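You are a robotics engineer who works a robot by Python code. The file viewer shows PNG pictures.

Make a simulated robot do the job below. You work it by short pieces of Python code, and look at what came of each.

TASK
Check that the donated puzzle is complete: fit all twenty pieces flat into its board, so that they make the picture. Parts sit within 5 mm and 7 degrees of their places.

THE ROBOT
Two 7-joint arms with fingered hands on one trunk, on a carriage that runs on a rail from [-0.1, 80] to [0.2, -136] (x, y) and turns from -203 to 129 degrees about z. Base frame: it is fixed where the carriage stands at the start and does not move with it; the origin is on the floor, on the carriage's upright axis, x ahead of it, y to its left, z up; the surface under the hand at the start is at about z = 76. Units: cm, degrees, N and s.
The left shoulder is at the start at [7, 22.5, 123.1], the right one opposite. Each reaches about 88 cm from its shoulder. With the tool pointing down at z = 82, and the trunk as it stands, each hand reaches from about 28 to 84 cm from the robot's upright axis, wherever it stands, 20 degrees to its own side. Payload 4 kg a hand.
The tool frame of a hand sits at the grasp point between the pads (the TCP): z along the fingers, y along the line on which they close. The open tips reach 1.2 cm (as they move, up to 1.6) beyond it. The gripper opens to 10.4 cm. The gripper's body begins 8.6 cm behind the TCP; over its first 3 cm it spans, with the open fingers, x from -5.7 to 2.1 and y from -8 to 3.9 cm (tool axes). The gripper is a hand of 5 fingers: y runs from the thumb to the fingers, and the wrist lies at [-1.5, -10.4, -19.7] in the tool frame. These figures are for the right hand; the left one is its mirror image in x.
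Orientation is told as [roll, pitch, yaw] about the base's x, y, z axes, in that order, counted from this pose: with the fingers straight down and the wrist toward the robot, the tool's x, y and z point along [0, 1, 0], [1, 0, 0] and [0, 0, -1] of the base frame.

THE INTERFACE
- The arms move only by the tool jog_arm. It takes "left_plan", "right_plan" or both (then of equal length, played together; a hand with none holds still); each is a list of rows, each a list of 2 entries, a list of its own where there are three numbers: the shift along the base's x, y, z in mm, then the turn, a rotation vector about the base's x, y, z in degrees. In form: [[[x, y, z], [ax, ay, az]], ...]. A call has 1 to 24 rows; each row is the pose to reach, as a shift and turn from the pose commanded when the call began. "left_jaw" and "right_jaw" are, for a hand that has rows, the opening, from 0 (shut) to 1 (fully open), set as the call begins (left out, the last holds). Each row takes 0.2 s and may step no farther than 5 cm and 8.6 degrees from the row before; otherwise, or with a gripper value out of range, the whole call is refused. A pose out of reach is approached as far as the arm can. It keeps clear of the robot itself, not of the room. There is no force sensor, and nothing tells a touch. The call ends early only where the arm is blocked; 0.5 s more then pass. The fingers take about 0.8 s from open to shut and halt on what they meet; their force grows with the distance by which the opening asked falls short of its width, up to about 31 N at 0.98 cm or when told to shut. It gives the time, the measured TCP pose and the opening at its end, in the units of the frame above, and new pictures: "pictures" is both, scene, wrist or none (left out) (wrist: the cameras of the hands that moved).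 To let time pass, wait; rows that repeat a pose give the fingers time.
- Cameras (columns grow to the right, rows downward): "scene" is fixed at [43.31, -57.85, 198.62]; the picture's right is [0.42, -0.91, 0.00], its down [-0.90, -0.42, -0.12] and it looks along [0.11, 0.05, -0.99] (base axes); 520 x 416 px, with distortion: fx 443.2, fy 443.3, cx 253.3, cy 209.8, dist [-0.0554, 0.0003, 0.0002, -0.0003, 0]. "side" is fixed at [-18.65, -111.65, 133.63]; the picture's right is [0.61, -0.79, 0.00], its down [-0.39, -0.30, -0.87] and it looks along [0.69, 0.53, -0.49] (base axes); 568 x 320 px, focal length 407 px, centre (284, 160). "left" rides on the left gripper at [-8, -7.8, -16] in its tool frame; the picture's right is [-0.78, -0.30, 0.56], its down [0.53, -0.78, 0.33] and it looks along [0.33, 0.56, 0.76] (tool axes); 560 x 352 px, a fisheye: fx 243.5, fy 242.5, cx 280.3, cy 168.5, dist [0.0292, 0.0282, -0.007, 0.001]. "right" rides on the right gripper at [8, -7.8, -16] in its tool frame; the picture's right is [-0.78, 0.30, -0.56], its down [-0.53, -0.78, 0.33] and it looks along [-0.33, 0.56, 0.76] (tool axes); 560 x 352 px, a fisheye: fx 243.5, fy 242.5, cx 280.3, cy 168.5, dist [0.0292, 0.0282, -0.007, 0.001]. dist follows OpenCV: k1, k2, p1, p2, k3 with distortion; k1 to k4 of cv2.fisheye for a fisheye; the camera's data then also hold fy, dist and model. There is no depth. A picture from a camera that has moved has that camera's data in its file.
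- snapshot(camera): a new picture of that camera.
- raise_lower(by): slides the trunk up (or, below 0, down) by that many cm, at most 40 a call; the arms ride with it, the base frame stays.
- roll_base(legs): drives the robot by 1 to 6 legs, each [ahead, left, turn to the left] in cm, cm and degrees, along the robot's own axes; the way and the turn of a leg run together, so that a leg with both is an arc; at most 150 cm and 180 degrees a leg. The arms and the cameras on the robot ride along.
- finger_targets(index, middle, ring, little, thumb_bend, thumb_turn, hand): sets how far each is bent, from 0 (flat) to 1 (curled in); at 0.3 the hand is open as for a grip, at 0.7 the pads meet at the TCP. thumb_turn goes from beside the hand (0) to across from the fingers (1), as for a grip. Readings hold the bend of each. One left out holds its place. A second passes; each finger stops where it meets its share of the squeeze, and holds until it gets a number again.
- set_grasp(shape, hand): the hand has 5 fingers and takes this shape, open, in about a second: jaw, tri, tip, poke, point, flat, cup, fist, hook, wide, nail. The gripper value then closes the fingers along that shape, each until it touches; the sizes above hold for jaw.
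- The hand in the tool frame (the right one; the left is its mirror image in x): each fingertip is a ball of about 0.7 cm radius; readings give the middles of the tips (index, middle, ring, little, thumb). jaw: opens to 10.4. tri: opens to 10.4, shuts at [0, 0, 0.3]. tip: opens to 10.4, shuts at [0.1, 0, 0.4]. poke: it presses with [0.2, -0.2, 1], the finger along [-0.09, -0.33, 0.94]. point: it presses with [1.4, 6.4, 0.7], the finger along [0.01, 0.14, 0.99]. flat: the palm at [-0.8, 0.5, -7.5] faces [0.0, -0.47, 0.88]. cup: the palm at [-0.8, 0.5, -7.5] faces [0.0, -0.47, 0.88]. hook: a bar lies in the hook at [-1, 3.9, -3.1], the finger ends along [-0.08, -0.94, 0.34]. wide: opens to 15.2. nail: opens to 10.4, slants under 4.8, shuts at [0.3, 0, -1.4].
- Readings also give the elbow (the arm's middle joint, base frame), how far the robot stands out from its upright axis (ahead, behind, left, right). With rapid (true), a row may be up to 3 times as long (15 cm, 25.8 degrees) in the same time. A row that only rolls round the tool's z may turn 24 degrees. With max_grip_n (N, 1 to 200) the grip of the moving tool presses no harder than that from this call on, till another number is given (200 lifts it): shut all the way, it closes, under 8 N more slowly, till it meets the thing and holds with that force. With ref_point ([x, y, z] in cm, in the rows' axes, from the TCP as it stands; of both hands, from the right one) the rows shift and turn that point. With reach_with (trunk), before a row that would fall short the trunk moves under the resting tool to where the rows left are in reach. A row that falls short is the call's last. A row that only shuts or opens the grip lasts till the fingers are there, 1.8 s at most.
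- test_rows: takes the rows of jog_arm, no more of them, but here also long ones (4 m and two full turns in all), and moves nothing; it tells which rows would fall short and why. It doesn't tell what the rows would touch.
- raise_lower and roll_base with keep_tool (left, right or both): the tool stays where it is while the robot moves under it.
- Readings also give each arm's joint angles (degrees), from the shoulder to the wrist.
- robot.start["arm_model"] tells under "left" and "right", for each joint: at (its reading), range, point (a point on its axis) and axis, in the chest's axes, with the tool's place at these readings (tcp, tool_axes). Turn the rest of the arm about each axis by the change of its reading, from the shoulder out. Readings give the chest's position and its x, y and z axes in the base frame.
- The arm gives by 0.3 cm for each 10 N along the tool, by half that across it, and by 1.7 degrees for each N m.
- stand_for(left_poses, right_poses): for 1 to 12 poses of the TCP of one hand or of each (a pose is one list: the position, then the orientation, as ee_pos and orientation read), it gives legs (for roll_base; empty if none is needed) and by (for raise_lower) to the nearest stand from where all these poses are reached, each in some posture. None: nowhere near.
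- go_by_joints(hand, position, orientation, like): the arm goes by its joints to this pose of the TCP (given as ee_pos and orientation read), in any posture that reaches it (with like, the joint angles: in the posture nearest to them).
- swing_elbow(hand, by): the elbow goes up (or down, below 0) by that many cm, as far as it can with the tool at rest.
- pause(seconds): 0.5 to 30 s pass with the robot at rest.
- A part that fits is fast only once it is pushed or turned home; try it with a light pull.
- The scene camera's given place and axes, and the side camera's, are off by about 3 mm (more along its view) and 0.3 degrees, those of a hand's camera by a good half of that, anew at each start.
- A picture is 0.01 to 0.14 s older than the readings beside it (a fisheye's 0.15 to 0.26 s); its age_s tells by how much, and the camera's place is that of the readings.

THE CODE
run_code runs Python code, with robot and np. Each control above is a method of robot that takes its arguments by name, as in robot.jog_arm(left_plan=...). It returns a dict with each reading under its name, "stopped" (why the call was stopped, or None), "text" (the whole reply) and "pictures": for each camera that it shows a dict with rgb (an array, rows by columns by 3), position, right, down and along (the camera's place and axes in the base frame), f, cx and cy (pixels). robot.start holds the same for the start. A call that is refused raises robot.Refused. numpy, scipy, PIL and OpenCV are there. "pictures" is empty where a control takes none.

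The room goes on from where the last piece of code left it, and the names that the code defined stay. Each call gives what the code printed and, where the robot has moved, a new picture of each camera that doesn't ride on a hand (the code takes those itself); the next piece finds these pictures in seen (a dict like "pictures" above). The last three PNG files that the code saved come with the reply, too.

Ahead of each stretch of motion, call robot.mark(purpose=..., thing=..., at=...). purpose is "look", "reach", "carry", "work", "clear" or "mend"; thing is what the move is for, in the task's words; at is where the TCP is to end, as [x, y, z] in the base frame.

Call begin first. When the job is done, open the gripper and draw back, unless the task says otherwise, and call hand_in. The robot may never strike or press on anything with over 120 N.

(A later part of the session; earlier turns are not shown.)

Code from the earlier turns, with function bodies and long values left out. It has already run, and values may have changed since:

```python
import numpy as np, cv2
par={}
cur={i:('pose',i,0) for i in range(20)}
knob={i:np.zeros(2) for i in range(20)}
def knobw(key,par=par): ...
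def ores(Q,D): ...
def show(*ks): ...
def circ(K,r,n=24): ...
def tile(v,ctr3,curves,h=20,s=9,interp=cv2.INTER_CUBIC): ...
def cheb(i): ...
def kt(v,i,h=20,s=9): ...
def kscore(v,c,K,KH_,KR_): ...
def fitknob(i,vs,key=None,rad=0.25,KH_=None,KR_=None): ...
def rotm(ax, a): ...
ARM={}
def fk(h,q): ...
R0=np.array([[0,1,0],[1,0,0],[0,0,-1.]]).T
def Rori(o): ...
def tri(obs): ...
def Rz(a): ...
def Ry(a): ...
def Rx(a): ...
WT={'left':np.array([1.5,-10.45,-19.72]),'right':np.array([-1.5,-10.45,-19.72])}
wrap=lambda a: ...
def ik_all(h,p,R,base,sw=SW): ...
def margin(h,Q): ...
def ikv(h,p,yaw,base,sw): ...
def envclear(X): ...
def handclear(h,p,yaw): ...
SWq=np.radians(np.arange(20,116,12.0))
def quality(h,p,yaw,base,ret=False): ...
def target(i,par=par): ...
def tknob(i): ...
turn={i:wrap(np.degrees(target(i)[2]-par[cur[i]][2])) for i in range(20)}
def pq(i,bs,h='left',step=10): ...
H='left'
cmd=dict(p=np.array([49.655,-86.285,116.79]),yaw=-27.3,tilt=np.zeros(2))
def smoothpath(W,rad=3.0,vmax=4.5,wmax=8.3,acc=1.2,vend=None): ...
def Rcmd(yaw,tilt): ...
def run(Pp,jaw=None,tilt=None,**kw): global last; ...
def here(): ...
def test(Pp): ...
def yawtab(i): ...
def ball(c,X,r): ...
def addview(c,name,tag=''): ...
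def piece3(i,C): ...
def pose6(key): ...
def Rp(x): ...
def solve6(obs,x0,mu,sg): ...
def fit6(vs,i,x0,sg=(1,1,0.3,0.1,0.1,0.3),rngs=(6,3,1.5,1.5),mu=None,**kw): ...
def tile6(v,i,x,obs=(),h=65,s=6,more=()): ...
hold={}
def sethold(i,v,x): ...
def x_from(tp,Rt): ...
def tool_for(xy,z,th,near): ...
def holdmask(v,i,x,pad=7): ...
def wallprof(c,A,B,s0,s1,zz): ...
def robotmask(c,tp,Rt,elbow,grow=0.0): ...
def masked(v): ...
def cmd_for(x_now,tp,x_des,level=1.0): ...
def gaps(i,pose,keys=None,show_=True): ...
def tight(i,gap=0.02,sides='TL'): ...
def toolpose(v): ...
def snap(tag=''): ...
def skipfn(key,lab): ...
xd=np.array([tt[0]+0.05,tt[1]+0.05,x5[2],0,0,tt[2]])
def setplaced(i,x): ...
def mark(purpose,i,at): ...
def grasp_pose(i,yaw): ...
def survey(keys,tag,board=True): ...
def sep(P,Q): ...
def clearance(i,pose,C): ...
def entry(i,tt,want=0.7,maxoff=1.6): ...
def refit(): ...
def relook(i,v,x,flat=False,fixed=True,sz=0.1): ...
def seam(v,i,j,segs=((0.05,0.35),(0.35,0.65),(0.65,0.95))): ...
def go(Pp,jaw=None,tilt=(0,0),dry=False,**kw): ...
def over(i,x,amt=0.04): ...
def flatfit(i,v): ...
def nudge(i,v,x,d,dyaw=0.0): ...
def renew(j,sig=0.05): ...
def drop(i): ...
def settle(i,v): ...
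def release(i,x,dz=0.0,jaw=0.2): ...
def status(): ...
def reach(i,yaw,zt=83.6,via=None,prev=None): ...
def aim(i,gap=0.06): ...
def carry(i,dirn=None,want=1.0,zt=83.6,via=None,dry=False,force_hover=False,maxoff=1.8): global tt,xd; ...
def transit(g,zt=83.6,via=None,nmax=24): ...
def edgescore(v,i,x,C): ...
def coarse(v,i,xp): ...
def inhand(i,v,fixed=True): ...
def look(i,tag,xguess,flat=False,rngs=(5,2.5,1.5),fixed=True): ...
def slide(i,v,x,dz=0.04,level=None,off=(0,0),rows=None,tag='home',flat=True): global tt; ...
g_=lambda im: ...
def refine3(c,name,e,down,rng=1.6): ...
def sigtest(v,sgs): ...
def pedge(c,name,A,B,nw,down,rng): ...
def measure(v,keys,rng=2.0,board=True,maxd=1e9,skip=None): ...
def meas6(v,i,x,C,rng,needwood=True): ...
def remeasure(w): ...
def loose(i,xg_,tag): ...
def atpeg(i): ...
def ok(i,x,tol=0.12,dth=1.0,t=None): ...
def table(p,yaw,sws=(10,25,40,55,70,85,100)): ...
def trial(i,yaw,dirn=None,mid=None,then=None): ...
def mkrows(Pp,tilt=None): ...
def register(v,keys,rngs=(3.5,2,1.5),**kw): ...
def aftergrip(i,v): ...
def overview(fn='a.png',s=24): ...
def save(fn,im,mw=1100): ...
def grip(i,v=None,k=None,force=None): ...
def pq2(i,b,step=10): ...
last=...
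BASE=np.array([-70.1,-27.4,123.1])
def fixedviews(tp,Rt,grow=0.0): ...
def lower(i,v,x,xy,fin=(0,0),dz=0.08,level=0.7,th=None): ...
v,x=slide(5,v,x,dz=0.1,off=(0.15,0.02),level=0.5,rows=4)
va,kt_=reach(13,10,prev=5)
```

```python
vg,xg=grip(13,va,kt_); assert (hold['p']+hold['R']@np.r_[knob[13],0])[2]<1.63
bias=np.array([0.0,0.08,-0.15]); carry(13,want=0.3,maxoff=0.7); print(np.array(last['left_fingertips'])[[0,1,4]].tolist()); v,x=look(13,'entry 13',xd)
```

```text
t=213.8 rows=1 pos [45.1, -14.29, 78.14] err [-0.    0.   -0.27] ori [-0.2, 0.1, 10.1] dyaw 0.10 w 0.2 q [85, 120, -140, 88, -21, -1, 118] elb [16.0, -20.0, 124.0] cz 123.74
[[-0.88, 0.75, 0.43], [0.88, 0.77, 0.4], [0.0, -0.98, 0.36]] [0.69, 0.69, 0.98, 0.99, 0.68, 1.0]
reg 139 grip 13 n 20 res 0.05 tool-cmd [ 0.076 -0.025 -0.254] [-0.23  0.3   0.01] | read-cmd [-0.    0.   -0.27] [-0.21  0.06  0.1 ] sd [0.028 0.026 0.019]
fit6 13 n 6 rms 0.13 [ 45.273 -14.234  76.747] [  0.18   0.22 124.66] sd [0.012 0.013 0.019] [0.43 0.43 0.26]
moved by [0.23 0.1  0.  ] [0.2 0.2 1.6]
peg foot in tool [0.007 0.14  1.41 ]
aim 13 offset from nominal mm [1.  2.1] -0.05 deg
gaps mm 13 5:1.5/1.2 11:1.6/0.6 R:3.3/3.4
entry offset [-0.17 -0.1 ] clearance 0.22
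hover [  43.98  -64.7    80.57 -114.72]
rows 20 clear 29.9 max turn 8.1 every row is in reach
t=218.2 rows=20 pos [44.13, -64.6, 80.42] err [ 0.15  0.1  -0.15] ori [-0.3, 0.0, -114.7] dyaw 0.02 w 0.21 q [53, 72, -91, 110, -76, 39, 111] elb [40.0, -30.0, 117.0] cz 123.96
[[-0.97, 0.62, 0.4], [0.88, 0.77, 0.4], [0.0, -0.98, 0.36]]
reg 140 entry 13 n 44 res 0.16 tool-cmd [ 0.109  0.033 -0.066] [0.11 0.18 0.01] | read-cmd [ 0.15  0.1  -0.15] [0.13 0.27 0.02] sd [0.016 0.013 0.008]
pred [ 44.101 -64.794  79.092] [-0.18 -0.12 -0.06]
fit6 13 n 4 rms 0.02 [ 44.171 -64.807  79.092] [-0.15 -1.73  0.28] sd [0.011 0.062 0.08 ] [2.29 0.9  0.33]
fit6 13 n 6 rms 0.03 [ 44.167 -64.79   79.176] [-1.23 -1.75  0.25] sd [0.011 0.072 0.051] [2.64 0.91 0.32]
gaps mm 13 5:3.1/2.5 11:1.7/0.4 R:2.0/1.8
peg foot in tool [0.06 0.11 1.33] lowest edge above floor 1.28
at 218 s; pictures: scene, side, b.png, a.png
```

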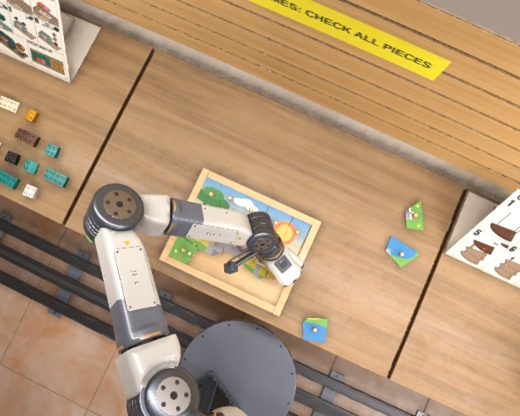

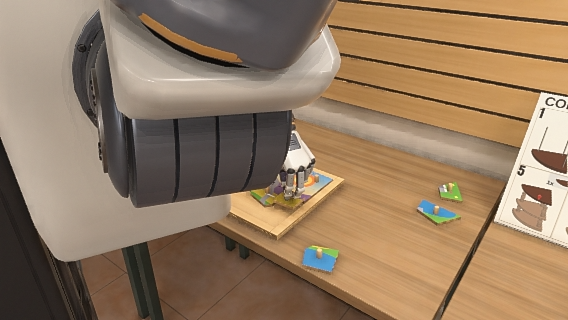

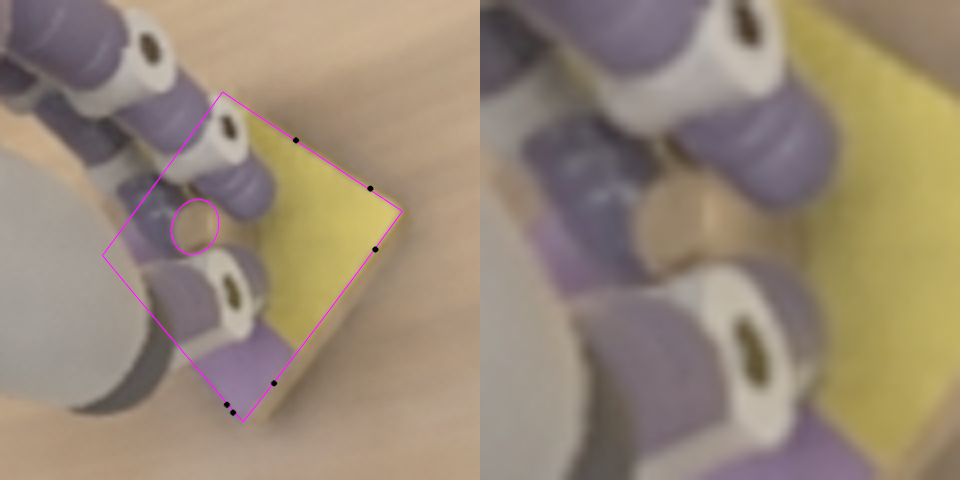

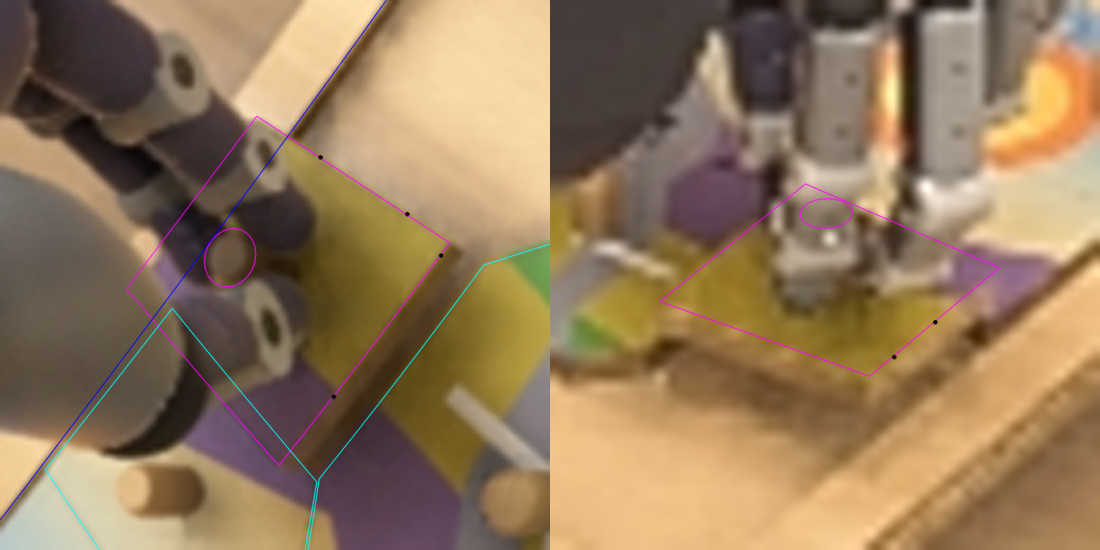

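```python
x=np.array([44.17,-64.80,79.12,*np.radians([-0.5,-1.7,0.27])])
v,x=lower(13,v,x,xd[:2]+[-0.15,0.02],fin=(0.47,0.04),level=0.7)
if ok(13,x,tol=0.15): vr=release(13,x); status()
```

```text
aim 13 offset from nominal mm [1.  2.1] -0.05 deg
step [-0.29  0.06 -1.28 -0.33] fin [0.47 0.04] tilt [0.4 1.2]
peg foot in tool [0.072 0.117 1.384]
t=220.0 rows=7 pos [44.33, -64.53, 79.18] err [ 0.17  0.07 -0.11] ori [-1.3, 0.0, -115.2] dyaw -0.15 w 0.2 q [52, 70, -91, 108, -74, 40, 109] elb [40.0, -31.0, 116.0] cz 123.96
[[-0.97, 0.62, 0.4], [0.88, 0.77, 0.4], [0.04, -1.06, 0.28]]
reg 141 home 13 n 46 res 0.17 tool-cmd [ 0.064 -0.025 -0.218] [ 0.31 -0.08 -0.11] | read-cmd [ 0.17  0.07 -0.11] [ 0.19 -0.01 -0.15] sd [0.014 0.012 0.007]
pred [ 44.276 -64.744  77.687] [ 0.04 -0.76 -0.18]
fit6 13 n 2 rms 0.02 [ 44.263 -64.701  77.759] [ 0.    0.   -1.01] sd [0.009 0.08  0.01 ] [0.23 0.23 0.31]
gaps mm 13 5:1.6/2.2 11:0.2/0.1 R:2.4/3.2
aim 13 offset from nominal mm [1.  2.1] -0.05 deg
from aim mm [ 0.9 -0.5] from nominal [2.  1.6] -0.95 deg height 0.00
t=221.3 rows=1 pos [44.36, -64.5, 79.14] err [ 0.2   0.1  -0.15] ori [-1.3, 0.1, -115.2] dyaw -0.15 w 2.2 q [52, 70, -91, 108, -74, 40, 109] elb [40.0, -31.0, 116.0] cz 123.96
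reg 142 released 13 n 44 res 0.17 tool-cmd [ 0.087  0.006 -0.253] [ 0.38 -0.1  -0.12] | read-cmd [ 0.2   0.1  -0.15] [ 0.28 -0.05 -0.15] sd [0.014 0.012 0.008]
neighbours moved mm {5: [-0.2, -0.2, 0.2], 11: [0.0, 0.0, 0.0]}
shift on release mm [0.1 0. ] 0.06 deg
gaps mm 13 5:1.3/2.0 11:0.2/-0.0 R:2.4/3.2
off nominal mm/deg 15:(0.7,0.5,-0.1) 1:(0.6,1.6,-0.1) 4:(0.6,2.3,-0.1) 14:(0.5,2.4,0.1) 9:(1.1,0.8,-0.1) 3:(0.9,1.7,-0.2) 2:(1.3,2.5,0.0) 0:(1.8,2.1,-0.2) 10:(1.2,1.0,-0.4) 8:(-0.6,0.8,-0.1) 19:(0.0,1.9,-0.4) 11:(1.2,2.6,-1.1) 16:(2.0,1.3,0.2) 6:(2.6,1.3,0.3) 5:(1.6,2.1,-0.2) 13:(2.0,1.6,-0.9)
at 221 s; pictures: scene, side, a.png, b.png
```

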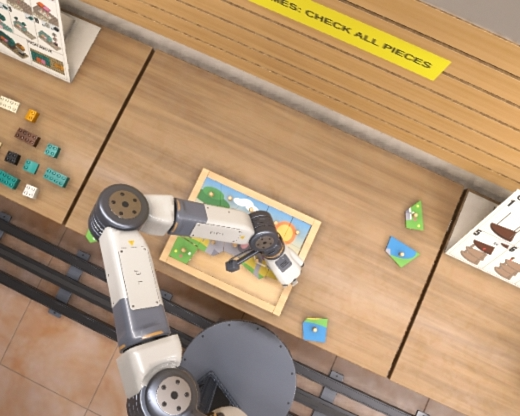

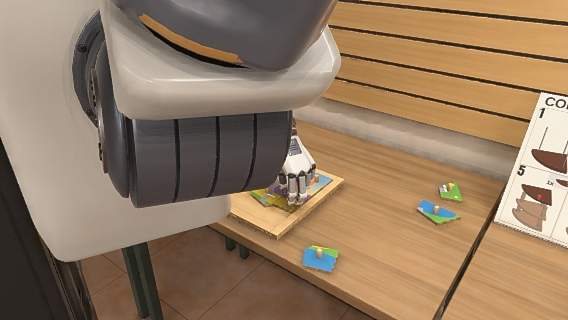

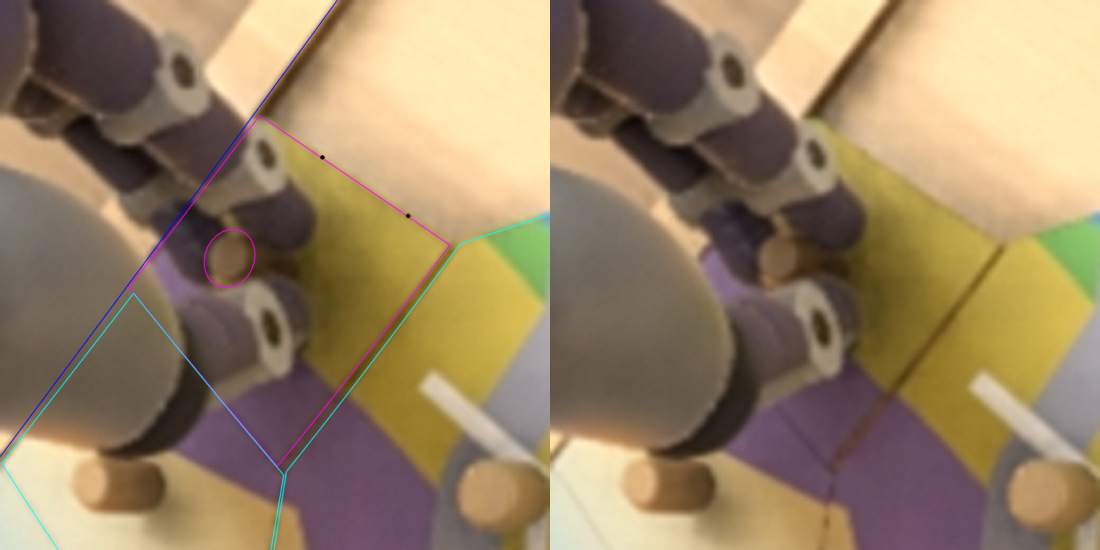

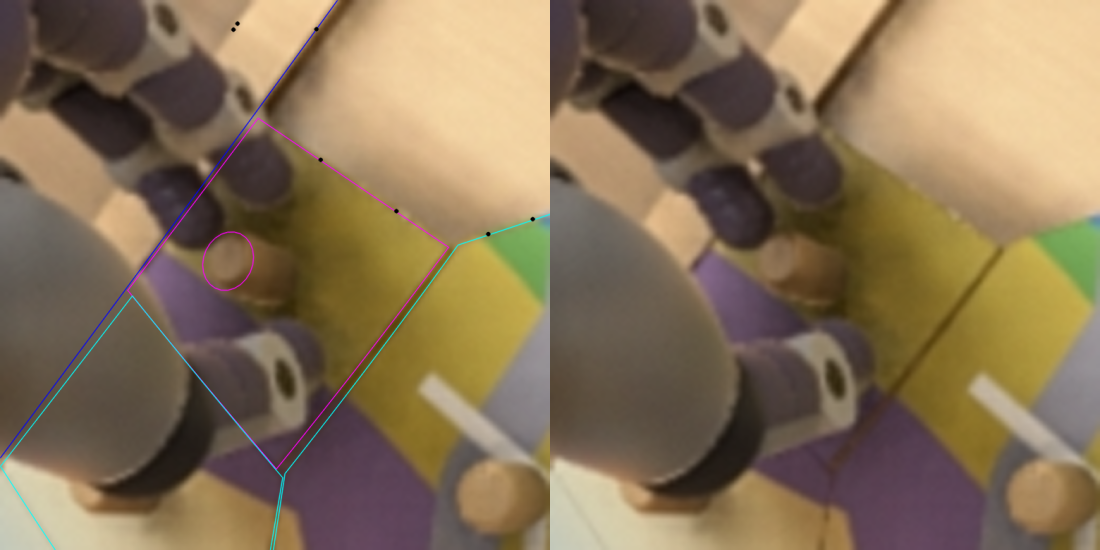

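```python
print({k:ARM['left']['rng'][k].tolist() for k in range(7)})
for yw in(-50,-30,-15): trial(7,yw)
for yw in(-110,-90,-70): trial(7,-30,then=(17,yw))
for yw in(-120,-100,-80,-60,-30,0): trial(17,yw)
```

```text
{0: [-66.0, 170.0], 1: [-23.0, 147.0], 2: [-147.0, 147.0], 3: [2.0, 144.0], 4: [-164.0, 164.0], 5: [-115.0, 115.0], 6: [-172.0, 172.0]}
7 -50 -> -168 None clear 7.5 every row is in reach
7 -30 -> -148 None clear 8.0 left hand would fall short: row 5, 6, 7, 8 (row 5: joint 5, 7 at its end (1 is at the shoulder); short by 5.7 cm and 12.0 degrees; another posture of the arm reaches the last pose; with reach_with the
7 -15 -> -133 None clear 7.9 left hand would fall short: row 4, 5, 6, 7, 8, 9 (row 4: joint 5, 7 at its end (1 is at the shoulder); short by 1.0 cm and 3.0 degrees; another posture of the arm reaches the last pose; with reach_wit
7 -30 -> -148 None clear 8.0 left hand would fall short: row 5, 6, 7, 8 (row 5: joint 5, 7 at its end (1 is at the shoulder); short by 5.7 cm and 12.0 degrees; another posture of the arm reaches the last pose; with reach_with the
7 -30 -> -148 None clear 8.0 left hand would fall short: row 5, 6, 7, 8 (row 5: joint 5, 7 at its end (1 is at the shoulder); short by 5.7 cm and 12.0 degrees; another posture of the arm reaches the last pose; with reach_with the
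7 -30 -> -148 None clear 8.0 left hand would fall short: row 5, 6, 7, 8 (row 5: joint 5, 7 at its end (1 is at the shoulder); short by 5.7 cm and 12.0 degrees; another posture of the arm reaches the last pose; with reach_with the
17 -120 -> -93 None clear 32.6 every row is in reach
17 -100 -> -73 None clear 32.6 every row is in reach
17 -80 -> -53 None clear 32.6 every row is in reach
17 -60 -> -33 None clear 32.6 every row is in reach
17 -30 -> -3 None clear 32.6 left hand would fall short: row 15 (row 15: joint 3, 4 at its end (1 is at the shoulder); short by 2.9 cm and 2.0 degrees; another posture of the arm reaches the last pose; with reach_with the robot l
17 0 -> 27 None clear 32.6 left hand would fall short: row 14, 15 (row 14: joint 3, 4 at its end (1 is at the shoulder); short by 4.1 cm and 3.0 degrees; another posture of the arm reaches the last pose; with reach_with the rob
at 221 s; pictures: scene, side
```

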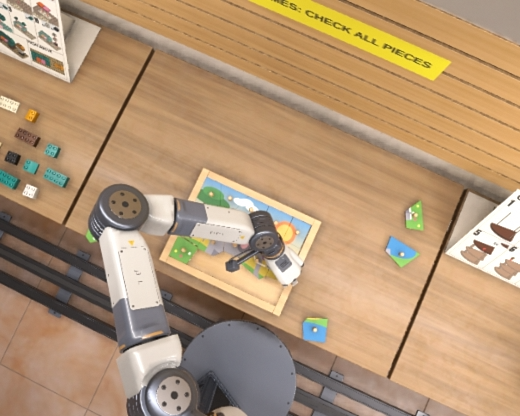

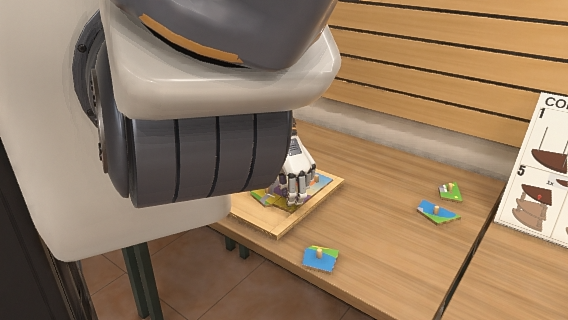

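```python
def quality2(p,yaw,base,ret=False,h='left'):
    q,E,ok_=ikv(h,p,yaw,base,SWq); q=q.copy(); q[...,4]=wrap(q[...,4]+180); q[...,5]*=-1; q[...,6]=wrap(q[...,6]+180)
    r=ARM[h]['rng']; m=np.minimum(q-r[:,0],r[:,1]-q); m[...,3]=np.minimum(q[...,3]-15,144-q[...,3]); m[...,1]=np.minimum(m[...,1],115-q[...,1]); m=m.min(-1)
    Wp=(p+Rz(np.radians(yaw))@R0@WT[h])[:,None]; cl=np.minimum(np.minimum(envclear(E),envclear((E+Wp)/2)),E[...,2]-80)-6.5
    m=np.minimum(m,cl*8); k=m.argmax(1); m=np.where(ok_,np.minimum(m.max(1),handclear(h,p,yaw)*20),-99)
    return (m,q[np.arange(len(k)),k]) if ret else m
ys=np.arange(-270,91,15.); Bn=np.repeat(BASE[None],len(ys),0)
for i in(7,17,12,18):
    a=knobw(cur[i])+[0,0,1.4]; t=tknob(i)+[0,0,1.4]
    for nm,p,dy in(('pick',a,0),('place',t,0)):
        m,q=quality2(np.tile(p,(len(ys),1)),ys,Bn,True); print(i,nm,round(turn[i]),' '.join('%d:%d(%d,%d,%d)'%(y,mm,*qq[4:]) for y,mm,qq in zip(ys,m,q) if mm>6))
```

```text
7 pick -118 -30:21(-137,41,-147) -15:19(-139,46,-122) 0:12(-142,52,-107)
7 place -118 -270:13(-135,101,3) -255:15(-123,99,13) -240:17(-114,97,21) -225:20(-105,94,28) -210:24(-98,90,35) -195:27(-92,87,42) -180:31(-86,83,48) -165:33(-82,78,55) -150:28(-85,83,64) -135:26(-90,88,73) -120:23(-95,91,81) -105:23(-96,85,90) -90:26(-103,88,98) -75:23(-107,81,108) -60:20(-121,93,109) -45:16(-126,85,119) -30:13(-131,68,139) -15:10(-143,61,157) 60:8(153,93,-103) 75:10(-148,102,-8) 90:13(-135,101,3)
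17 pick 27 -240:7(-156,96,-57) -225:11(-148,103,-45) -210:7(-140,107,-33) -195:7(-122,103,-16) -180:9(-113,104,-7) -165:10(-105,104,2) -150:10(-98,103,11) -135:10(-90,102,20) -120:9(-84,99,29) -105:12(-88,102,40) -90:13(-83,96,51) -75:18(-89,96,63) -60:18(-96,96,75) -45:22(-95,88,87) -30:26(-105,88,98) -15:30(-108,80,112) 0:30(-121,80,122) 15:27(-123,66,144) 30:20(-143,75,147) 45:13(-147,50,-154)
17 place 27 -270:15(-124,99,13) -255:17(-114,97,21) -240:20(-106,94,28) -225:23(-98,91,35) -210:27(-92,87,42) -195:31(-87,83,48) -180:33(-82,79,55) -165:33(-79,74,62) -150:33(-83,78,72) -135:31(-89,81,81) -120:29(-96,85,89) -105:27(-98,78,99) -90:23(-106,81,107) -75:20(-121,93,108) -60:16(-130,94,112) -45:13(-132,77,130) -30:10(-142,68,145) -15:7(-154,66,154) 45:7(153,92,-104) 60:10(-149,102,-9) 75:13(-135,101,3) 90:15(-124,99,13)
12 pick -173 -105:24(-126,72,106) -90:37(-104,53,133) -75:22(-141,63,144) -60:22(-114,26,-149) -45:30(-133,34,-119) -30:24(-139,45,-99) -15:24(-139,55,-85) 0:28(-135,64,-75) 15:29(-130,72,-66) 30:24(-134,82,-62) 45:17(-139,88,-59)
12 place -173 -270:18(-114,96,22) -255:21(-105,93,29) -240:24(-98,90,36) -225:27(-92,87,42) -210:31(-87,83,49) -195:32(-82,78,56) -180:33(-79,73,63) -165:32(-84,77,72) -150:31(-89,81,82) -135:29(-96,85,90) -120:26(-104,88,98) -105:23(-112,91,104) -90:19(-121,93,109) -75:16(-130,93,112) -60:12(-136,84,122) -45:9(-143,75,136) -30:7(-155,65,155) 30:7(153,93,-102) 45:10(-148,102,-7) 60:13(-135,101,4) 75:15(-123,99,14) 90:18(-114,96,22)
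18 pick -17 -270:23(-87,91,29) -255:26(-81,88,37) -240:28(-76,84,45) -225:29(-71,79,53) -210:33(-76,81,64) -195:40(-75,74,74) -180:43(-74,66,84) -165:43(-85,67,98) -150:39(-96,68,110) -135:34(-113,80,118) -120:29(-125,81,126) -105:25(-137,81,133) -90:17(-146,74,149) -15:8(-155,91,-36) 0:14(-143,95,-23) 15:16(-132,97,-12) 30:17(-121,97,-2) 45:17(-111,97,6) 60:19(-103,95,14) 75:21(-95,93,22) 90:23(-87,91,29)
18 place -17 -270:20(-103,94,26) -255:23(-96,91,33) -240:26(-90,88,40) -225:30(-84,84,47) -210:34(-80,79,54) -195:36(-76,74,62) -180:36(-81,77,72) -165:35(-81,71,81) -150:32(-88,74,91) -135:29(-97,76,101) -120:26(-106,79,110) -105:22(-121,91,112) -90:18(-131,91,116) -75:14(-137,83,128) -60:11(-145,74,142) 15:9(154,95,-104) 30:13(-145,101,-10) 45:14(-133,100,1) 60:15(-121,99,10) 75:18(-112,96,19) 90:20(-103,94,26)
at 221 s; pictures: none, as the robot has not moved
```

```python
def trial2(i,yaw,dirn=None,via=None,via2=None,then=None):
    g=grasp_pose(i,yaw); h0=here(); t=tknob(i); y2=yaw+(turn[i] if dirn is None else dirn); zt=83.6
    def leg(a,b,via_):
        W=[a,[a[0],a[1],zt,a[3]]]+([] if via_ is None else list(via_))+[[b[0],b[1],zt,b[3]],b]; return smoothpath(W)
    pick=lambda P,n:P[np.unique(np.round(np.linspace(0,len(P)-1,n+1)[1:]).astype(int))]
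    e=np.array([t[0],t[1],79.3,y2]); n=12 if then is None else 6
    Pp=[pick(leg(h0,g,via),n),pick(leg(g,e,via2),n)]
    if then is not None:
        g2=grasp_pose(*then[:2]); t2=tknob(then[0]); e2=np.array([t2[0],t2[1],79.3,then[1]+(turn[then[0]] if len(then)<3 else then[2])]); Pp+=[pick(leg(e,g2,None),6),pick(leg(g2,e2,None),6)]
    Pp=np.vstack(Pp); rows=[[[float(a) for a in (p[:3]-cmd['p'])*10],[0,0,float(p[3]-cmd['yaw'])]] for p in Pp]
    print(i,yaw,'->',round(y2),then,'clear %.1f'%handclear(H,Pp[:,:3],Pp[:,3]).min(),robot.test_rows(**{H+'_plan':rows})['text'].split('\nleft fingertips')[0][:150])
for yw in(-75,-65,-55,-50,-45,-40,-35): trial2(7,yw)
print(robot.test_rows(left_plan=[[[0,0,40],[0,0,0]]]).keys())
```

```text
7 -75 -> -193 None clear 7.2 left hand would fall short: row 10, 11, 12, 13 (row 10: the arm is stretched; short by 1.4 cm and 1.0 degrees; another posture of the arm reaches the 
7 -65 -> -183 None clear 7.4 left hand would fall short: row 11, 12 (row 11: the arm is stretched; short by 0.7 cm and 0.0 degrees; another posture of the arm reaches the last pos
7 -55 -> -173 None clear 7.5 every row is in reach
7 -50 -> -168 None clear 7.5 every row is in reach
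7 -45 -> -163 None clear 7.6 every row is in reach
7 -40 -> -158 None clear 7.7 every row is in reach
7 -35 -> -153 None clear 7.8 left hand would fall short: row 10, 11, 12, 13 (row 10: joint 5, 7 at its end (1 is at the shoulder); short by 3.6 cm and 7.0 degrees; another posture
dict_keys(['stopped', 'text', 'every row is in reach', 'left fingertips at the last pose, as now bent (base frame)', 'pictures'])
at 221 s; pictures: scene, side
```

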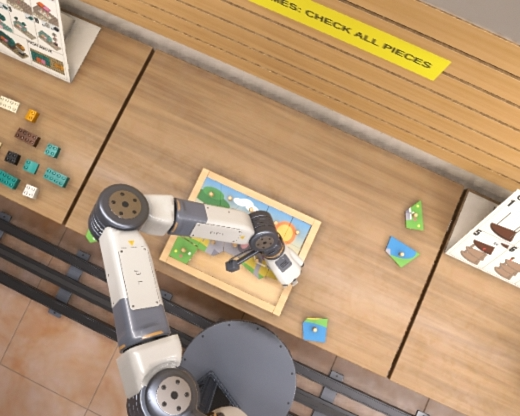

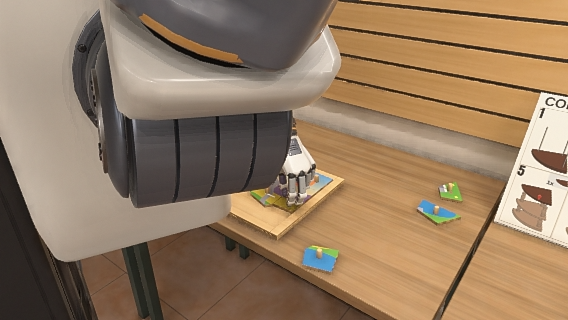

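```python
for yw in(-130,-100,-75): trial2(7,-48,then=(17,yw))
bias=np.array([0.05,0.05,-0.2]); va,kt_=reach(7,-48,prev=13)
```

```text
7 -48 -> -166 (17, -130) clear 7.5 every row is in reach
7 -48 -> -166 (17, -100) clear 7.5 every row is in reach
7 -48 -> -166 (17, -75) clear 7.5 every row is in reach
rows 14 clear 7.6 max turn 7.4 every row is in reach
t=224.9 rows=14 pos [73.76, -92.34, 78.21] err [-0.02  0.13 -0.2 ] ori [-0.1, 0.1, -48.1] dyaw -0.10 w 2.24 q [55, 7, -39, 30, -138, 43, 168] elb [44.0, -64.0, 106.0] cz 123.61
reg 143 around 7 n 14 res 0.07 tool-cmd [ 0.036  0.142 -0.211] [ 0.11  0.41 -0.07] | read-cmd [-0.02  0.13 -0.2 ] [ 0.01  0.14 -0.1 ] sd [0.028 0.032 0.015]
peg shift [-0.09 -0.04] peg foot in tool [-0.222  0.058  1.46 ] tips [[-0.9, 1.86, 0.31], [0.89, 1.77, 0.39], [-0.04, -1.89, 0.35]]
board moved? [0.003 0.014] 0.028 deg sd [0.0127 0.013  0.0009]
N 4466 robust chi 0.52 sc138:10/0.27px le140:44/0.06px le142:46/0.08px le143:14/0.07px si144:6/0.14px
zt 76.746 zr 77.526 zb 77.763 g 0.055 HW [23.922 31.911] bin [24.119 32.163] cam [-0.0017 -0.051  -0.4536 -0.0009 -0.0025 -0.0008]
gaps mm 13 5:1.8/2.5 11:0.2/-0.1 R:2.2/3.0
off nominal mm/deg 15:(0.6,0.5,-0.1) 1:(0.5,1.6,-0.1) 4:(0.5,2.3,-0.1) 14:(0.5,2.4,0.1) 9:(1.0,0.8,-0.1) 3:(0.8,1.7,-0.2) 2:(1.3,2.5,0.0) 0:(1.8,2.1,-0.2) 10:(1.1,1.0,-0.4) 8:(-0.6,0.8,-0.1) 19:(0.0,2.0,-0.6) 11:(1.1,2.3,-1.1) 16:(2.0,1.4,0.0) 6:(2.3,1.3,0.1) 5:(1.5,2.3,-0.1) 13:(2.0,1.3,-0.9) 
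reg 143 around 7 n 14 res 0.07 tool-cmd [ 0.031  0.144 -0.206] [ 0.11  0.4  -0.08] | read-cmd [-0.02  0.13 -0.2 ] [ 0.01  0.14 -0.1 ] sd [0.028 0.032 0.015]
peg foot in tool [-0.22  0.06  1.46]
at 225 s; pictures: scene, side, a.png
```

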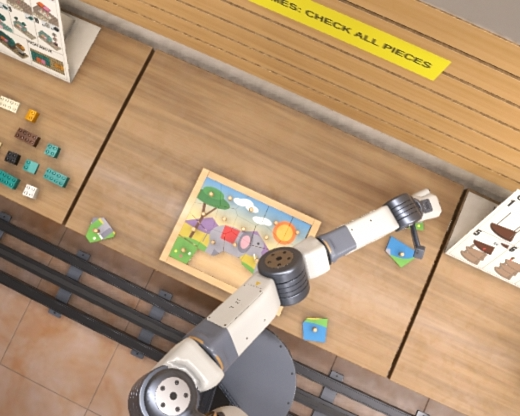

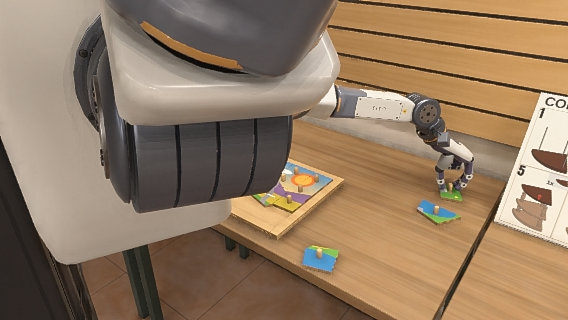

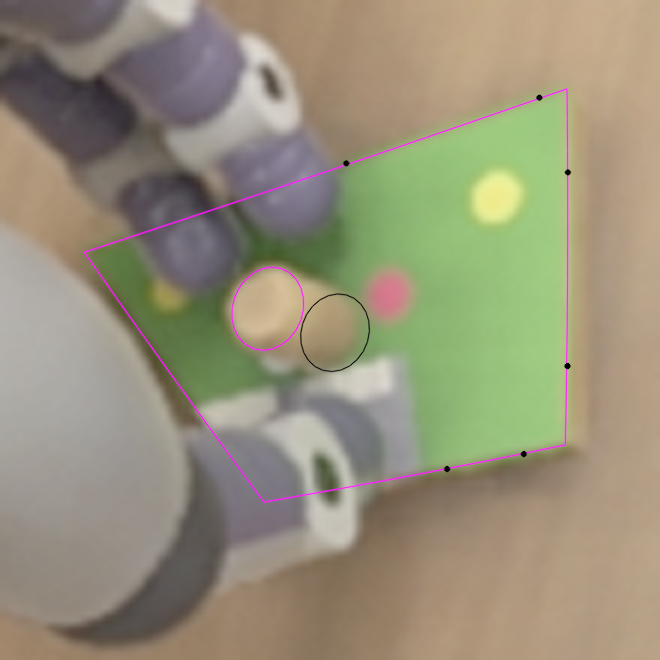

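```python
vg,xg=grip(7,va,kt_); assert (hold['p']+hold['R']@np.r_[knob[7],0])[2]<1.63
bias=np.array([0.05,0.05,-0.12]); carry(7,want=0.3,maxoff=0.7); print(np.array(last['left_fingertips'])[[0,1,4]].tolist()); v,x=look(7,'entry 7',xd)
```

```text
t=226.4 rows=1 pos [73.79, -92.34, 78.24] err [ 0.01  0.13 -0.17] ori [-0.1, 0.0, -48.1] dyaw -0.10 w 0.47 q [55, 7, -39, 30, -138, 43, 168] elb [44.0, -64.0, 106.0] cz 123.61
[[-0.87, 0.96, 0.37], [0.86, 0.96, 0.37], [-0.03, -1.01, 0.22]] [0.67, 0.69, 0.98, 0.99, 0.68, 1.0]
reg 146 grip 7 n 8 res 0.06 tool-cmd [ 0.029  0.134 -0.258] [ 0.11  0.28 -0.14] | read-cmd [ 0.01  0.13 -0.17] [-0.07  0.07 -0.1 ] sd [0.029 0.033 0.022]
fit6 7 n 6 rms 0.05 [ 73.729 -92.991  76.66 ] [  0.24   0.2  120.11] sd [0.025 0.012 0.054] [0.41 0.42 0.27]
moved by [ 0.16 -0.07 -0.09] [0.2 0.2 2.6]
peg foot in tool [-0.151  0.192  1.493]
aim 7 offset from nominal mm [1.6 0.8] -0.01 deg
gaps mm 7 B:2.6/2.6 8:0.7/0.6 16:1.4/1.5
entry offset [-0.06 -0.14] clearance 0.19
hover [  38.01  -45.62   80.63 -168.27]
rows 20 clear 7.6 max turn 7.8 every row is in reach
t=230.8 rows=20 pos [38.07, -45.57, 80.3] err [ 0.06  0.05 -0.33] ori [-0.2, 0.2, -167.8] dyaw 0.47 w 0.53 q [-11, 84, -29, 111, -78, 74, 54] elb [33.0, -24.0, 119.0] cz 123.62
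[[-0.89, 0.93, 0.47], [0.97, 0.79, 0.32], [-0.03, -1.01, 0.22]]
reg 147 entry 7 n 28 res 0.17 tool-cmd [ 0.092  0.064 -0.113] [ 0.23 -0.19  0.34] | read-cmd [ 0.06  0.05 -0.33] [ 0.24 -0.15  0.47] sd [0.025 0.03  0.016]
pred [ 37.569 -45.159  79.02 ] [ 0.1  -0.26  0.32]
fit6 7 n 6 rms 0.12 [ 37.633 -45.162  79.027] [ 0.77  1.62 -1.01] sd [0.031 0.039 0.074] [1.64 1.09 0.5 ]
fit6 7 n 6 rms 0.10 [ 37.63  -45.161  79.021] [ 0.91  1.68 -1.06] sd [0.035 0.043 0.09 ] [1.86 1.18 0.54]
gaps mm 7 B:2.3/3.8 8:1.3/2.1 16:0.4/1.2
peg foot in tool [-0.13  0.14  1.51] lowest edge above floor 1.16
at 231 s; pictures: scene, side, b.png, a.png
```

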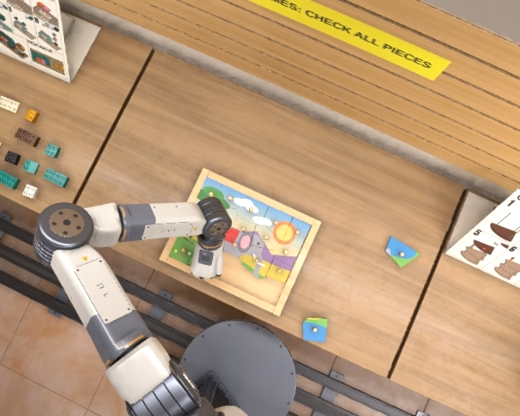

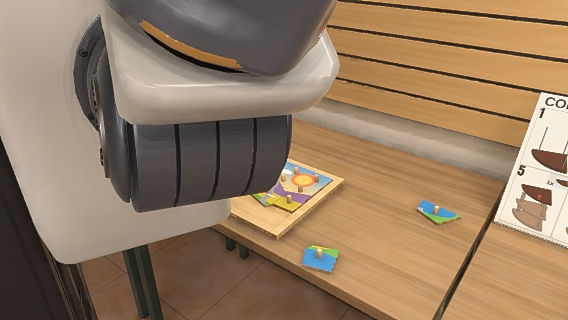

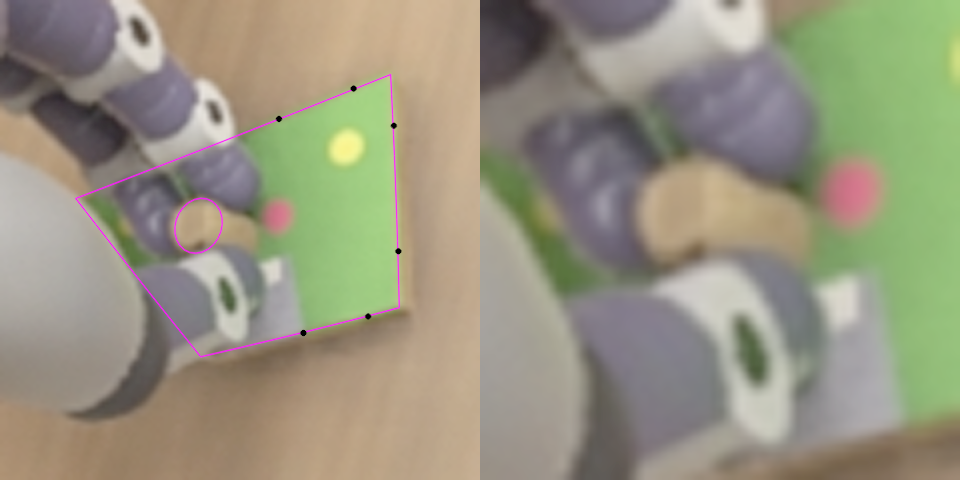

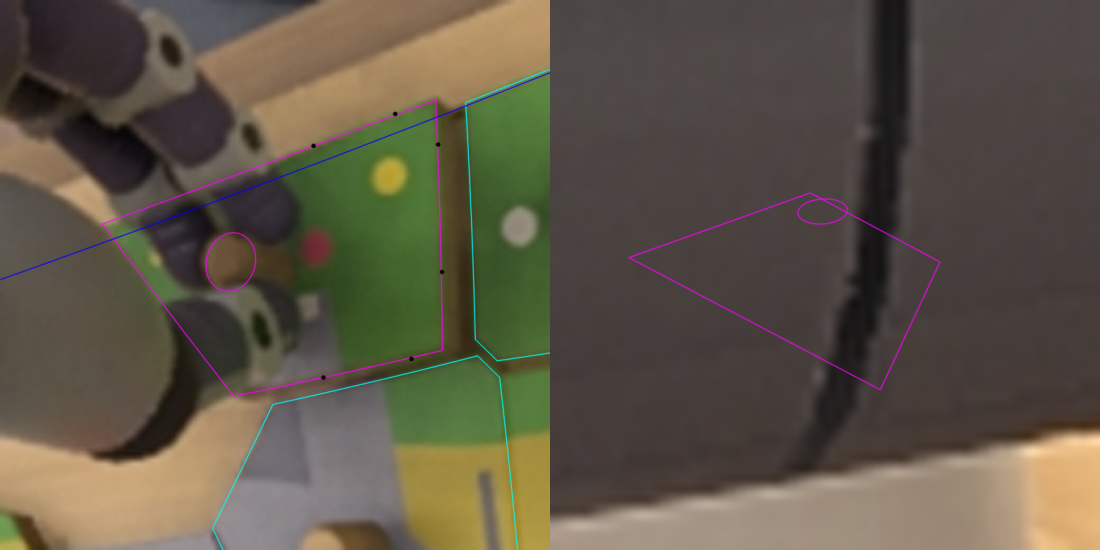

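```python
v,x=lower(7,v,x,xd[:2]+[-0.02,-0.08],fin=(0.08,0.36),level=0.6); print(ok(7,x))
```

```text
aim 7 offset from nominal mm [1.6 0.8] -0.01 deg
step [-0.15 -0.07 -1.17  1.04] fin [0.08 0.36] tilt [-0.5 -1. ]
peg foot in tool [-0.13   0.141  1.507]
t=232.0 rows=5 pos [38.04, -45.56, 79.25] err [ 0.1  -0.23 -0.21] ori [0.6, 1.0, -167.1] dyaw 0.13 w 0.38 q [-12, 83, -29, 111, -79, 72, 53] elb [33.0, -24.0, 118.0] cz 123.62
[[-0.89, 0.93, 0.47], [0.76, 0.75, 0.46], [-0.03, -1.01, 0.22]]
reg 148 home 7 n 26 res 0.16 tool-cmd [-0.009 -0.264 -0.144] [ 0.23 -0.04  0.3 ] | read-cmd [ 0.1  -0.23 -0.21] [ 0.15 -0.08  0.13] sd [0.035 0.03  0.017]
pred [ 37.478 -45.222  77.812] [ 0.37  0.81 -0.08]
fit6 7 n 6 rms 0.14 [ 37.465 -45.221  77.834] [0.7  0.88 0.01] sd [0.015 0.018 0.035] [0.62 0.53 0.29]
gaps mm 7 B:1.5/1.5 8:2.8/2.7 16:2.5/2.6
aim 7 offset from nominal mm [1.6 0.8] -0.01 deg
from aim mm [-1.2 -1.8] from nominal [ 0.5 -1.1] 0.03 deg height 0.07
False
at 232 s; pictures: scene, side, a.png
```

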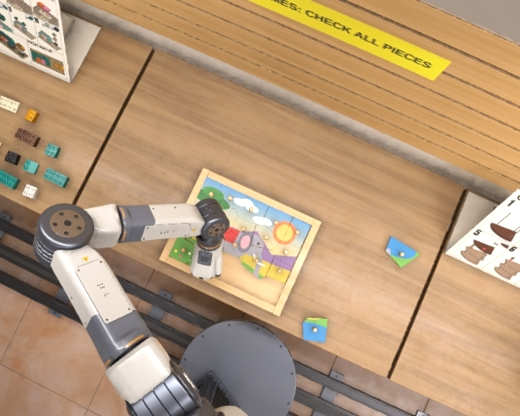

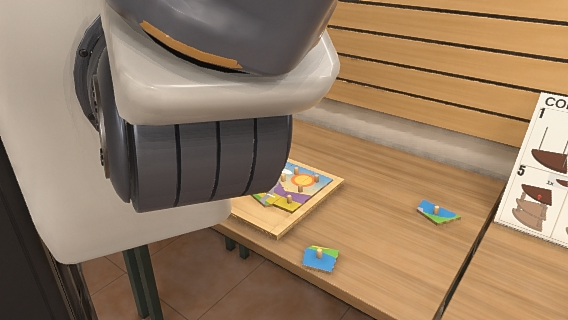

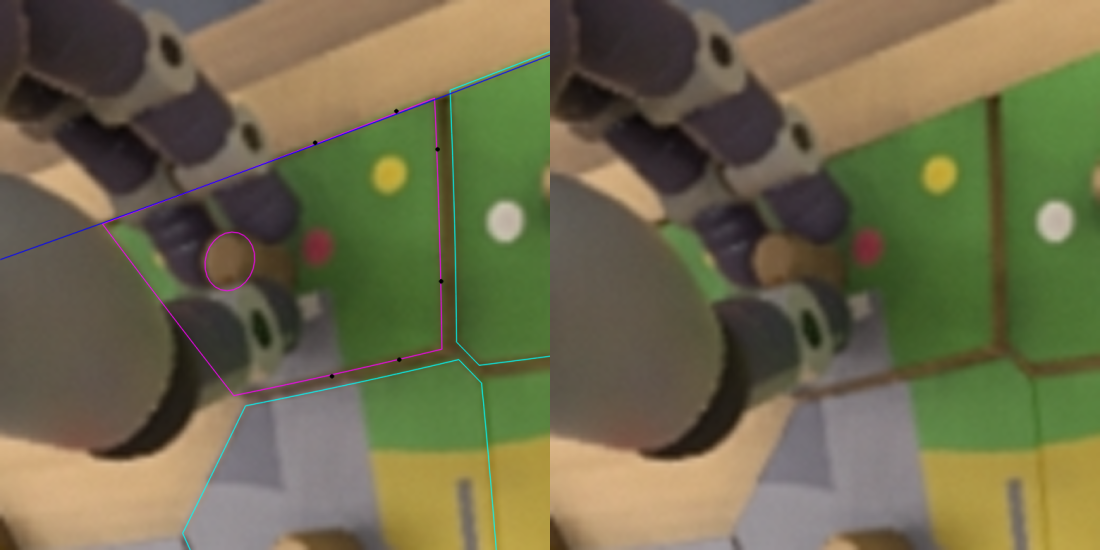

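```python
v,x=nudge(7,v,x,[0.0,0.31,0.0]); ok(7,x); dn=x[:2]-target(7)[:2]
if dn[1]>0.03 and np.linalg.norm(dn)<0.33 and x[2]-par['zb'][0]<0.22: vr=release(7,x); status()
```

```text
peg foot in tool [-0.134  0.153  1.487]
t=232.6 rows=1 pos [37.93, -45.32, 79.27] err [-0.01 -0.3  -0.19] ori [0.7, 0.9, -167.1] dyaw 0.13 w 0.33 q [-13, 84, -29, 110, -78, 71, 52] elb [33.0, -24.0, 119.0] cz 123.7
reg 149 nudge 7 n 26 res 0.12 tool-cmd [-0.018 -0.313 -0.24 ] [-0.04 -0.12  0.19] | read-cmd [-0.01 -0.3  -0.19] [ 0.03 -0.01  0.13] sd [0.035 0.029 0.017]
pred [ 37.459 -44.967  77.736] [ 0.42  0.8  -0.1 ]
fit6 7 n 4 rms 0.32 [ 37.471 -44.966  77.764] [0.04 0.1  0.45] sd [0.017 0.08  0.01 ] [0.23 0.22 0.53]
gaps mm 7 B:1.9/1.2 8:0.5/-0.0 16:2.8/2.4
aim 7 offset from nominal mm [1.6 0.8] -0.01 deg
from aim mm [-1.1  0.7] from nominal [0.5 1.5] 0.48 deg height 0.00
t=233.9 rows=1 pos [37.96, -44.89, 79.29] err [ 0.02  0.13 -0.17] ori [0.7, 1.1, -167.1] dyaw 0.13 w 2.11 q [-13, 84, -29, 110, -78, 71, 52] elb [33.0, -24.0, 119.0] cz 123.69
reg 150 released 7 n 24 res 0.14 tool-cmd [ 0.04  -0.012 -0.271] [ 0.25 -0.18  0.21] | read-cmd [ 0.02  0.13 -0.17] [ 0.08 -0.2   0.13] sd [0.036 0.031 0.018]
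neighbours moved mm {8: [0.4, 0.1, 0.0], 16: [0.0, 0.0, 0.0]}
shift on release mm [-0.3 -0. ] -0.10 deg
gaps mm 7 B:1.5/0.9 8:0.7/0.3 16:3.1/2.8
off nominal mm/deg 15:(0.6,0.5,-0.1) 1:(0.5,1.6,-0.1) 4:(0.5,2.3,-0.1) 14:(0.5,2.4,0.1) 9:(1.0,0.8,-0.1) 3:(0.8,1.7,-0.2) 2:(1.3,2.5,0.0) 0:(1.8,2.1,-0.2) 10:(1.1,1.0,-0.4) 8:(-0.2,0.9,-0.1) 19:(0.0,2.0,-0.6) 11:(1.1,2.3,-1.1) 16:(2.0,1.4,0.0) 6:(2.3,1.3,0.1) 5:(1.5,2.3,-0.1) 13:(2.0,1.3,-0.9) 7:(0.2,1.5,0.4)
at 234 s; pictures: scene, side, a.png, b.png
```

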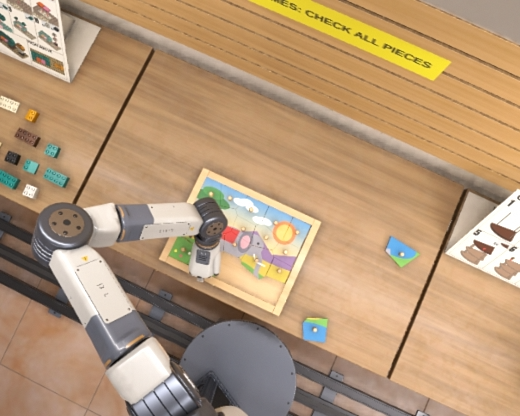

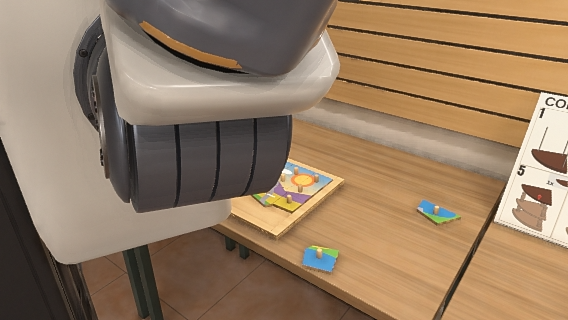

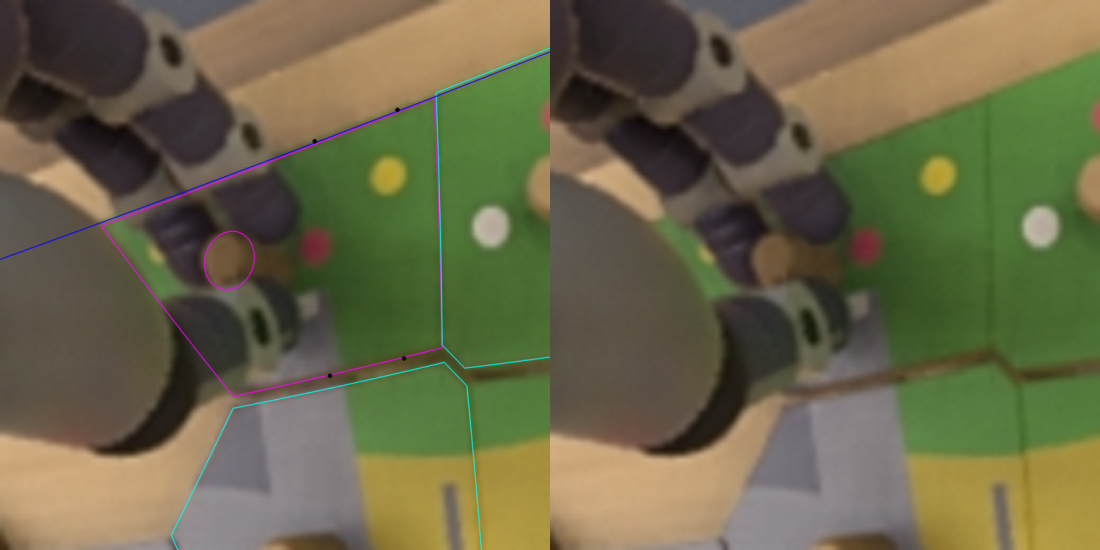

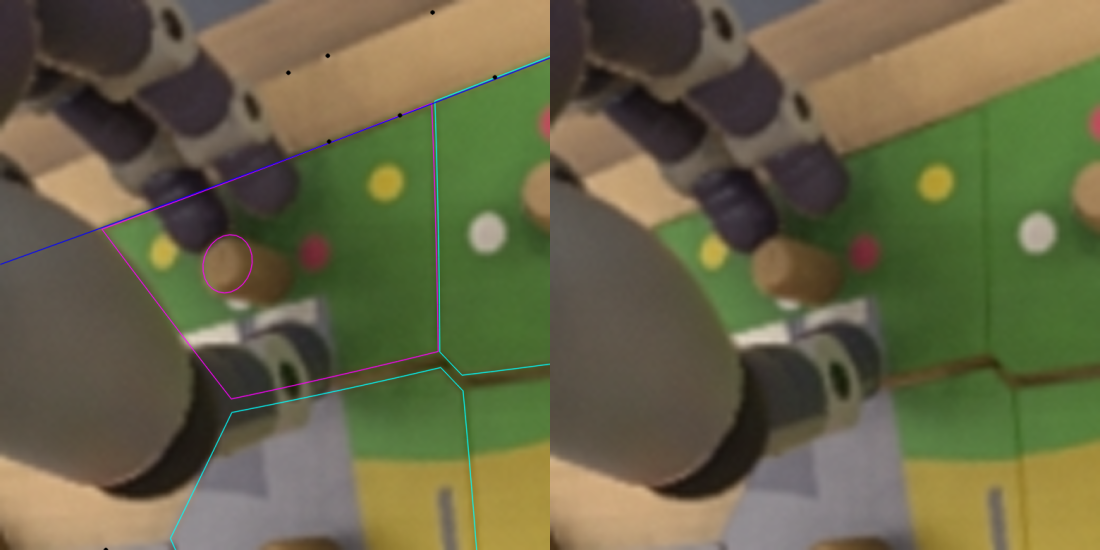

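```python
for a,b in((-105,-90),(-105,-75),(-105,-60),(-90,-90)): trial2(17,a,then=(12,b))
trial2(17,-105)
bias=np.array([0.05,0.0,-0.2]); va,kt_=reach(17,-105,prev=7)
```

```text
17 -105 -> -78 (12, -90) clear 7.7 every row is in reach
17 -105 -> -78 (12, -75) clear 8.6 every row is in reach
17 -105 -> -78 (12, -60) clear 8.6 every row is in reach
17 -90 -> -63 (12, -90) clear 7.7 every row is in reach
17 -105 -> -78 None clear 34.1 every row is in reach
rows 13 clear 34.1 max turn 7.7 every row is in reach
t=236.8 rows=13 pos [33.11, -14.67, 78.18] err [ 0.24 -0.01 -0.24] ori [-0.1, 0.0, -104.8] dyaw 0.20 w 2.1 q [0, 94, -99, 62, 14, 70, 0] elb [32.0, -23.0, 124.0] cz 123.69
reg 151 around 17 n 46 res 0.19 tool-cmd [ 0.103 -0.038  0.002] [-0.01  0.06  0.31] | read-cmd [ 0.24 -0.01 -0.24] [0.03 0.1  0.2 ] sd [0.025 0.023 0.039]
peg shift [-0.03 -0.02] peg foot in tool [-0.168 -0.001  1.673] tips [[-0.9, 1.83, 0.41], [0.86, 1.78, 0.46], [-0.03, -1.72, 0.31]]
board moved? [0.004 0.049] -0.037 deg sd [0.0112 0.0104 0.0008]
N 4576 robust chi 0.52 le147:28/0.14px le150:26/0.11px le151:46/0.17px sc153:10/0.21px
zt 76.756 zr 77.536 zb 77.771 g 0.054 HW [23.912 31.904] bin [24.117 32.16 ] cam [-0.0074 -0.0575 -0.4619 -0.0009 -0.0024 -0.0008]
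gaps mm 7 B:1.3/1.0 8:0.2/-0.1 16:3.3/3.2
off nominal mm/deg 15:(0.7,0.5,-0.1) 1:(0.6,1.6,-0.1) 4:(0.6,2.4,-0.1) 14:(0.5,2.5,0.1) 9:(1.0,0.5,0.1) 3:(0.8,1.7,-0.2) 2:(1.3,2.5,0.0) 0:(1.8,2.1,-0.2) 10:(1.1,0.9,-0.7) 8:(-0.2,0.9,-0.1) 19:(0.1,2.0,-0.6) 11:(1.1,2.3,-1.1) 16:(2.2,1.7,0.0) 6:(2.4,1.3,0.1) 5:(1.5,2.3,-0.1) 13:(2.0,1.3,-0.9) 7:(0.1,2.0,0.2) 
reg 151 around 17 n 44 res 0.16 tool-cmd [ 0.103 -0.04   0.006] [0.01 0.05 0.32] | read-cmd [ 0.24 -0.01 -0.24] [0.03 0.1  0.2 ] sd [0.025 0.022 0.038]
peg foot in tool [-0.16  0.01  1.67]
at 237 s; pictures: scene, side, a.png
```

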